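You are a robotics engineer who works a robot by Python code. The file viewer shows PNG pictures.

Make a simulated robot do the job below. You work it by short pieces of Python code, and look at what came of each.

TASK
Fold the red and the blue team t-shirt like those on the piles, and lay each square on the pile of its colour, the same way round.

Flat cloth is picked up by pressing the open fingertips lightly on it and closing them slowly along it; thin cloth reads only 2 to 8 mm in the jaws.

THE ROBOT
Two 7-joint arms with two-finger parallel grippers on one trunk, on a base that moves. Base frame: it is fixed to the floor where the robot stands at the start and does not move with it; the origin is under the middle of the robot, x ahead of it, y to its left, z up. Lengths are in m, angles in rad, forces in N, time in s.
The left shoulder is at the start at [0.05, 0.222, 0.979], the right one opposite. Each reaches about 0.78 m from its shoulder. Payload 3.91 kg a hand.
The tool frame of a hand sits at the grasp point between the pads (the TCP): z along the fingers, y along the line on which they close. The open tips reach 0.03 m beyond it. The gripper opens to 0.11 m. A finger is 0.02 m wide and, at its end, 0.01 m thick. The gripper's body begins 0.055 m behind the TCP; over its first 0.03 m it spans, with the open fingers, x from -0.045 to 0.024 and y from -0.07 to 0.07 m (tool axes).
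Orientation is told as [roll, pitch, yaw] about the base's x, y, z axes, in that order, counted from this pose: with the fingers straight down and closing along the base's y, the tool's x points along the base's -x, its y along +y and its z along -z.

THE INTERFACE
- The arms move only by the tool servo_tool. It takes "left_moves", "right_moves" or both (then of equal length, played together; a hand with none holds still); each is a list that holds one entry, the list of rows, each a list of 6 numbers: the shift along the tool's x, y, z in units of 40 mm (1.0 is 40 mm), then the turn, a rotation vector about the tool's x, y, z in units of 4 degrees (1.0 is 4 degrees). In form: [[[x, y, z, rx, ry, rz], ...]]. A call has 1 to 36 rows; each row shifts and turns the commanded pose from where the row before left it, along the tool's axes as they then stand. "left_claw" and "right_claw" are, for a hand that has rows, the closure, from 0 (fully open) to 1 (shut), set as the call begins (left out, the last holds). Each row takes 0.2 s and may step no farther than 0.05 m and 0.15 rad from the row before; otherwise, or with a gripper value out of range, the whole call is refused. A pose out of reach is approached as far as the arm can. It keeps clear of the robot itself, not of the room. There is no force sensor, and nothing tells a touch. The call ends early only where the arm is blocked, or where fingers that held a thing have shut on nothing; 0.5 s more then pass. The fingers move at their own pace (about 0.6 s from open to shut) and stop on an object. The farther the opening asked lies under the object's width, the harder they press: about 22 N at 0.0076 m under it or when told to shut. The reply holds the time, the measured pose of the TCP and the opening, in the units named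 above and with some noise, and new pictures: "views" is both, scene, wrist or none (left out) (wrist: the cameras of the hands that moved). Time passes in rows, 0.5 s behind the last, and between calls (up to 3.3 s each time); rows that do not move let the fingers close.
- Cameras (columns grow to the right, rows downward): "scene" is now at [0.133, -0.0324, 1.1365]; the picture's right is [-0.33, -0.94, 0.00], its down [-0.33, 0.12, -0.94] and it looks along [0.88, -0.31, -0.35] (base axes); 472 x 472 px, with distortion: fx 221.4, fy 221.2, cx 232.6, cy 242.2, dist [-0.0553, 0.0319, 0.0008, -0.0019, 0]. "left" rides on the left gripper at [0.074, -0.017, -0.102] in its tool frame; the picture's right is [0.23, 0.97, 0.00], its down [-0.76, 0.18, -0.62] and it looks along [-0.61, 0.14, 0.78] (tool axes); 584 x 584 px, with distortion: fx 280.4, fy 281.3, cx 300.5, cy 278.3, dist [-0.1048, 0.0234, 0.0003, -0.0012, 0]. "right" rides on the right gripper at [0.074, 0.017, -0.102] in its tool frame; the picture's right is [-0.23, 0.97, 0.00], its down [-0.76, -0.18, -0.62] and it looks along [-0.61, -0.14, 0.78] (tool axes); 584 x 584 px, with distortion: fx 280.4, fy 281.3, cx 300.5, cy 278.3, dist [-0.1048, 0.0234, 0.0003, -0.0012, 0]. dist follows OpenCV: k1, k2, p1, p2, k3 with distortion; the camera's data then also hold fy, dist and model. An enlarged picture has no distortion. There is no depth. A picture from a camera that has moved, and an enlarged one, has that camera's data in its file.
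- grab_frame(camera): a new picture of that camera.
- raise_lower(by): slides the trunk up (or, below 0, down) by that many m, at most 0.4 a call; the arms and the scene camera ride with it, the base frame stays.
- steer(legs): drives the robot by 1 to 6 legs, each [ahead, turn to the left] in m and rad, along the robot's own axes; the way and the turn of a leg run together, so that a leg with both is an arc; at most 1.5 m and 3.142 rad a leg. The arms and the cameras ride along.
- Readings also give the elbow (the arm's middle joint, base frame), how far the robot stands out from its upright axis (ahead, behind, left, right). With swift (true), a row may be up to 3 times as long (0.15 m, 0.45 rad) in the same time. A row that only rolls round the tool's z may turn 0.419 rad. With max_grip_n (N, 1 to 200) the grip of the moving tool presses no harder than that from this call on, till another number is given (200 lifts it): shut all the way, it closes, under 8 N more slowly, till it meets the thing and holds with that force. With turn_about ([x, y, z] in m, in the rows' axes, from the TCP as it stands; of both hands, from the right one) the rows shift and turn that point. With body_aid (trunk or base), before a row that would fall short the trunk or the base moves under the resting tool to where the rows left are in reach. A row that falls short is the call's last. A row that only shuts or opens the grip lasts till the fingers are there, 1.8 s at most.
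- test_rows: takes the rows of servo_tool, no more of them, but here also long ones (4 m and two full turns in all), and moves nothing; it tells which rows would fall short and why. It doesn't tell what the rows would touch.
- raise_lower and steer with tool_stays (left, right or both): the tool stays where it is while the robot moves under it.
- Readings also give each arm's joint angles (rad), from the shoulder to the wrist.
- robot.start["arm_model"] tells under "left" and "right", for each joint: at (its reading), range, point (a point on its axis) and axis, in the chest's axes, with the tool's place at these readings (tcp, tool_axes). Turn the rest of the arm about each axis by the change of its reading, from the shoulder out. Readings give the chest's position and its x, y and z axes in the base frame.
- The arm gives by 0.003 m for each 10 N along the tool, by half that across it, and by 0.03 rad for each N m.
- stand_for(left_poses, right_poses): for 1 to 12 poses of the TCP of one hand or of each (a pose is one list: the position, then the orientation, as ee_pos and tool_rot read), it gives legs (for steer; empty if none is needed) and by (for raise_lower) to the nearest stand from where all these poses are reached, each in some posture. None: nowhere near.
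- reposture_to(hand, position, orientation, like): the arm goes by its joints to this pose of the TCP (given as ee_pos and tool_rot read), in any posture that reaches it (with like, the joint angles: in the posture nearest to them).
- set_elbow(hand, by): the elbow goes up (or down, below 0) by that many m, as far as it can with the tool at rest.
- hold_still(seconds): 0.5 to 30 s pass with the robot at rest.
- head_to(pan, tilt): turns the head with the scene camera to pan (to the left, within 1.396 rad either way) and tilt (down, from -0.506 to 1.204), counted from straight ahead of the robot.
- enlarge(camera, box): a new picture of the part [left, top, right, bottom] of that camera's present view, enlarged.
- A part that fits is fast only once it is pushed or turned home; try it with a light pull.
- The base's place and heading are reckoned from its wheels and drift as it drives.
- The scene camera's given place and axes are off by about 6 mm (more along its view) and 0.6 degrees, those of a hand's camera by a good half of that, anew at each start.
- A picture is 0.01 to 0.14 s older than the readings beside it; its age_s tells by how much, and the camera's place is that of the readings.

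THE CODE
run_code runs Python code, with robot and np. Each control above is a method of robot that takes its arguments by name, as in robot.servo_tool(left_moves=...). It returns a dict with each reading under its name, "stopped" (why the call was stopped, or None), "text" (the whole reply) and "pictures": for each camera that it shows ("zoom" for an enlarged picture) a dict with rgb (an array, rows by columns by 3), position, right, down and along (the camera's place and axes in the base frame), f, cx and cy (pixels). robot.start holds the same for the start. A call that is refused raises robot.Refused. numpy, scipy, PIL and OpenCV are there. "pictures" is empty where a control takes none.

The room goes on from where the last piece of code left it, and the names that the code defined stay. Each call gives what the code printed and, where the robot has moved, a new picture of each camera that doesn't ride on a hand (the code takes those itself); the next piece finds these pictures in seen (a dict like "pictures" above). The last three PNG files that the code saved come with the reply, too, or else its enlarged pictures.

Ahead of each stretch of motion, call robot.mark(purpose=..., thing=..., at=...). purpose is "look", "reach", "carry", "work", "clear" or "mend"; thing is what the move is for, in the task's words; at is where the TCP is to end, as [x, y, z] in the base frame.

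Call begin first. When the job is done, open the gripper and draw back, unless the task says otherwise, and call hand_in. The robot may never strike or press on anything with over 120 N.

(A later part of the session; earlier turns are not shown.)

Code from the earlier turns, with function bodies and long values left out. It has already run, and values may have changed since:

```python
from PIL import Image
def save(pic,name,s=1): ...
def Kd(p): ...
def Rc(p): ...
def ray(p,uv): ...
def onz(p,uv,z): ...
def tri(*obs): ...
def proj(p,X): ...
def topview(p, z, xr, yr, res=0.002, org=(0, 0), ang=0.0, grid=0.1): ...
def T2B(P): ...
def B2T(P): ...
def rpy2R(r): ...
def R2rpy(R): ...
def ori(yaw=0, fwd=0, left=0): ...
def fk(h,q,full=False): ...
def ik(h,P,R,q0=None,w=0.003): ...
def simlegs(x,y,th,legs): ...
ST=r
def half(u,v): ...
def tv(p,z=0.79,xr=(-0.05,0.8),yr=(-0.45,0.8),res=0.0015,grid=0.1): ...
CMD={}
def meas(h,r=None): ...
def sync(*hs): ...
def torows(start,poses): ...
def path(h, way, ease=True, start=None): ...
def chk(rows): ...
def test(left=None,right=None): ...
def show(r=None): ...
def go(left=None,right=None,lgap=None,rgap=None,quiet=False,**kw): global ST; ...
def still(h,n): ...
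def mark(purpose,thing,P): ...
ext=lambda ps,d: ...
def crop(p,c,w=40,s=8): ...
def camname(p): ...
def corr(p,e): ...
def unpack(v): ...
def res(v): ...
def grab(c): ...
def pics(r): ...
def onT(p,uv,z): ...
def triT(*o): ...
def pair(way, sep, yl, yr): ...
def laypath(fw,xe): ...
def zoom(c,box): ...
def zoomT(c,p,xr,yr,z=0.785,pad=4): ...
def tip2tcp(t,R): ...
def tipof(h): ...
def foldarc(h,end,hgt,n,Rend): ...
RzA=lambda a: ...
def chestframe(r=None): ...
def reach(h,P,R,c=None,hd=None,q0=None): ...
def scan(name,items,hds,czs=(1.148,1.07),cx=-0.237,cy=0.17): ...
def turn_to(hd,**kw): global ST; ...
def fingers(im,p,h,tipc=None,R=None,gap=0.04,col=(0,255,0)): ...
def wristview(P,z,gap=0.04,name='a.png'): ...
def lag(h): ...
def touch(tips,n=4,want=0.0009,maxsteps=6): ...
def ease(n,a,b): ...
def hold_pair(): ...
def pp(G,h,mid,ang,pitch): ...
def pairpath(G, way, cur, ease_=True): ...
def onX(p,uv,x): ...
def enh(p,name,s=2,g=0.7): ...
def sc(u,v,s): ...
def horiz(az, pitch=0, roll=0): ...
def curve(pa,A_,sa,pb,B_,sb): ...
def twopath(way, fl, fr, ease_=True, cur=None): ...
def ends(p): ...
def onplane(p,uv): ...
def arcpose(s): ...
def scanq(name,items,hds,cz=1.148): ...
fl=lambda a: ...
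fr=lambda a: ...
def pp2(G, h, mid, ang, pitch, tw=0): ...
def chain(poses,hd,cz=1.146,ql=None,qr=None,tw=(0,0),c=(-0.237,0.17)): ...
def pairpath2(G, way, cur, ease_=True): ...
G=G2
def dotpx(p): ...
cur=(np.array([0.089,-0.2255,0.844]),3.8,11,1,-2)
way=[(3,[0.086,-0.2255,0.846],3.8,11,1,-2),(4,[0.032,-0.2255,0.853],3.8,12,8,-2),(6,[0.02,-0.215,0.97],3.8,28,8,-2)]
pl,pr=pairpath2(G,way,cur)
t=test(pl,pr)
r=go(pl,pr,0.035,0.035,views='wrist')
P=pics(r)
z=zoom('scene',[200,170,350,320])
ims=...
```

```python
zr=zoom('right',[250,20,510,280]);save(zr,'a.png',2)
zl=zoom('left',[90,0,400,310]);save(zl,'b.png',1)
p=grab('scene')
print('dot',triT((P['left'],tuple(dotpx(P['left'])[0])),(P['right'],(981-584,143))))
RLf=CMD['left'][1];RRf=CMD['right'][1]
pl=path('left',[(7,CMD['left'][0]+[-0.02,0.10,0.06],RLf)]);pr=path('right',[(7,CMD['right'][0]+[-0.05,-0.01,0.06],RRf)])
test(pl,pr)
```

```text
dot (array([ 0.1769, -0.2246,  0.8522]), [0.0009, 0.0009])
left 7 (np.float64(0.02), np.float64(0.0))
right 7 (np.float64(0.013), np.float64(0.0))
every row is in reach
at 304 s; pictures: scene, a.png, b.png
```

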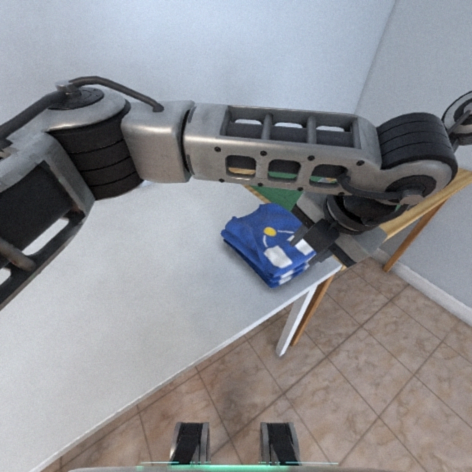

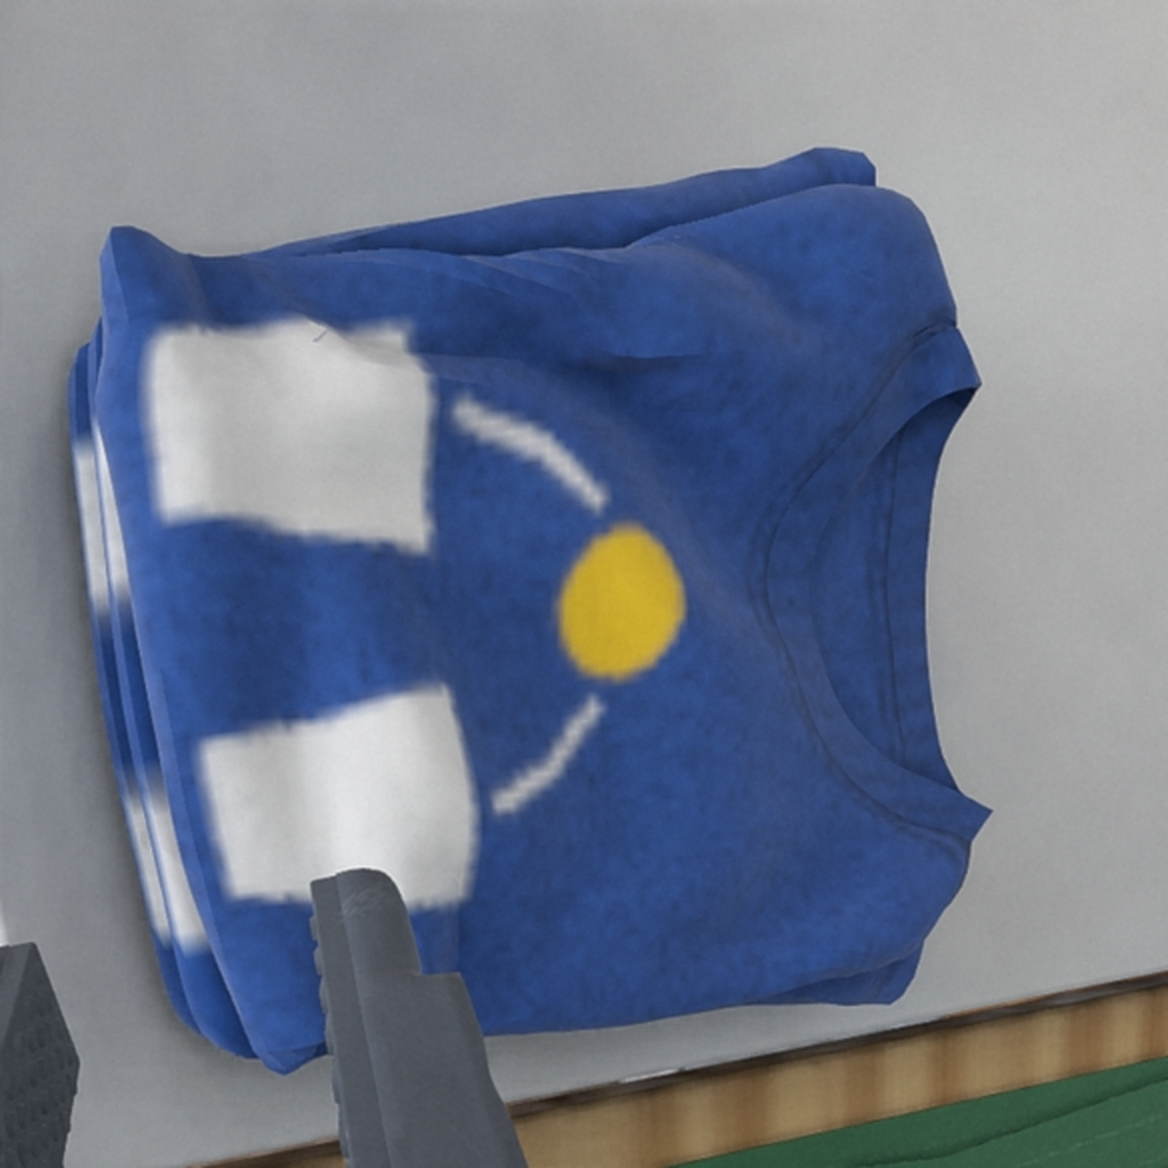

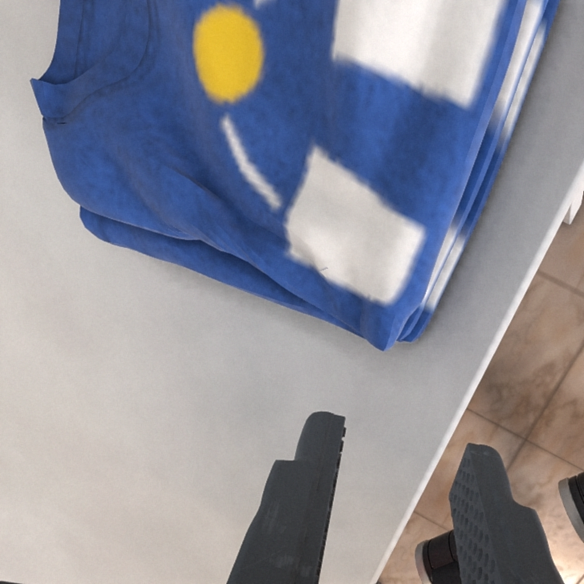

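```python
F={'patchL near-left':((150,340),(390,305)),'patchL near-right':((165,520),(425,228)),'patchL far-right':((432,552),(313,146)),'patchL far-left':((412,325),(288,250)),'collar L':((980,383),(31,80)),'arc near':((457,403),(278,205)),'arc far':((603,503),(225,120)),'patchR near-left':((200,740),(472,105)),'patchR far-left':((443,685),(333,57)),'corner near-left':((115,228),(387,349)),'pile shoulder L':((872,160),(82,222)),'collar seam L':((953,325),(44,120))}
for k,(a,b) in F.items():
    X,e=triT((zr,(a[0]/2,a[1]/2)),(zl,b));print('%-18s'%k,X.round(3),np.round(e,4))
print('collar R',triT((zr,(992/2,811/2)),(z,(372/2,219/2))))
```

```text
patchL near-left   [ 0.067 -0.16   0.846] [0.0006 0.0006]
patchL near-right  [ 0.063 -0.197  0.851] [0.0003 0.0003]
patchL far-right   [ 0.131 -0.207  0.845] [0.0004 0.0004]
patchL far-left    [ 0.127 -0.162  0.852] [0.0001 0.0001]
collar L           [ 0.296 -0.178  0.845] [0.0008 0.0008]
arc near           [ 0.136 -0.179  0.854] [0.0006 0.0006]
arc far            [ 0.176 -0.201  0.849] [0.0005 0.0005]
patchR near-left   [ 0.063 -0.244  0.851] [0.0002 0.0002]
patchR far-left    [ 0.127 -0.239  0.853] [0.0008 0.0008]
corner near-left   [ 0.061 -0.14   0.848] [0.0007 0.0007]
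pile shoulder L    [ 0.274 -0.119  0.832] [0.0008 0.0008]
collar seam L      [ 0.289 -0.163  0.843] [0.0011 0.0011]
collar R (array([ 0.3096, -0.2913,  0.8354]), [0.0009, 0.0009])
at 304 s; pictures: none, as the robot has not moved
```

```python
mark('clear','blue t-shirt',pl[-1][0])
r=go(pl,pr,0.11,0.11,views='wrist');P=pics(r)
Image.fromarray(np.hstack([P['left']['rgb'],P['right']['rgb']])).save('a.png')
z=zoom('scene',[200,170,350,320]);save(z,'b.png',2)
```

```text
left T [-0.0174 -0.0381  1.0564] err mm [ 0.4  0.6 -0.3] rot err 0.006 gap 0.1097 q [1.95, -0.028, -1.529, 1.948, -1.477, 1.723, 1.121]
right T [-0.0319 -0.3121  1.0566] err mm [-0.4 -0.2 -0.4] rot err 0.005 gap 0.1099 q [1.454, 1.189, -1.182, 1.66, -1.119, 1.585, -1.759]
t 306.3 stopped None chest [-0.2367  0.17    1.1469] hd -0.585
at 306 s; pictures: scene, a.png, b.png
```

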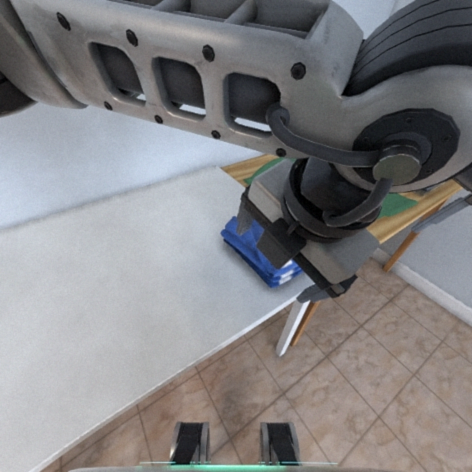

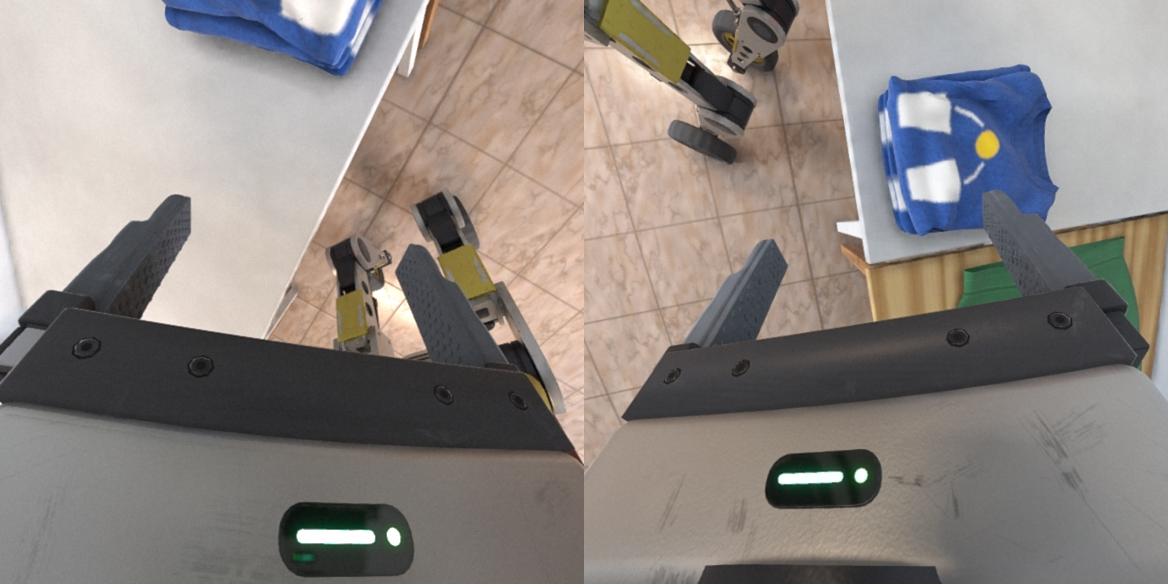

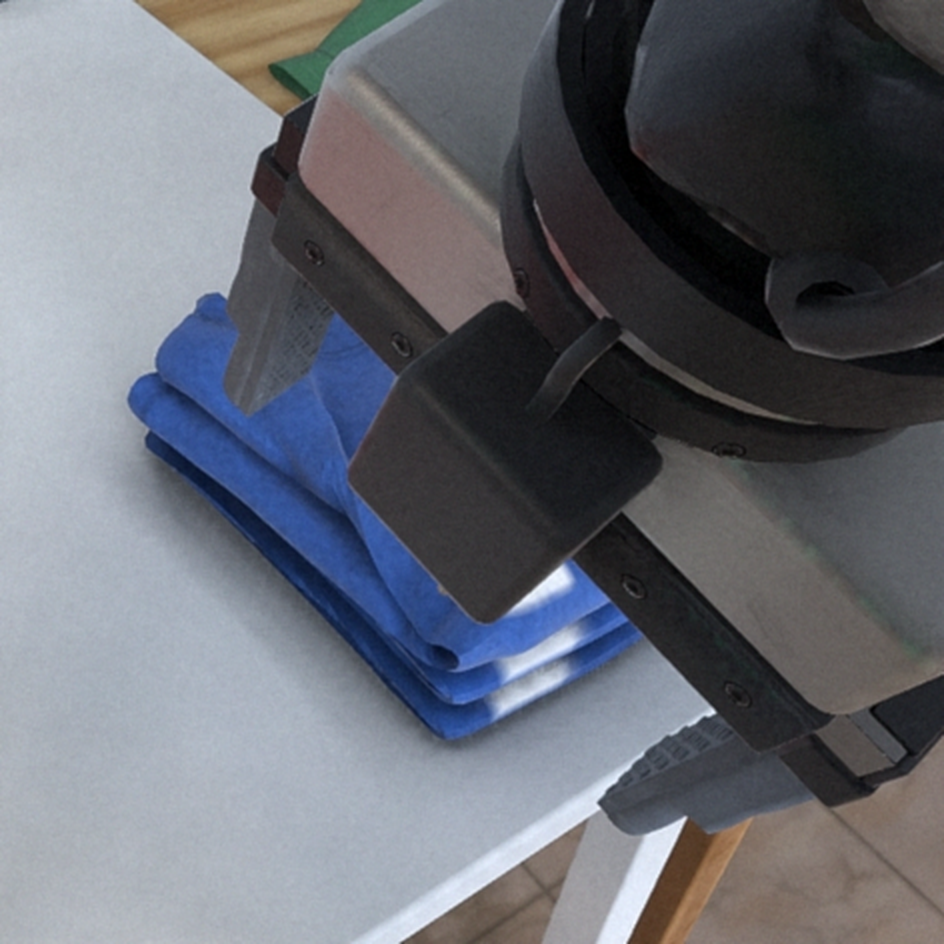

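Request:
hand_in()

```text
Handed in.
```

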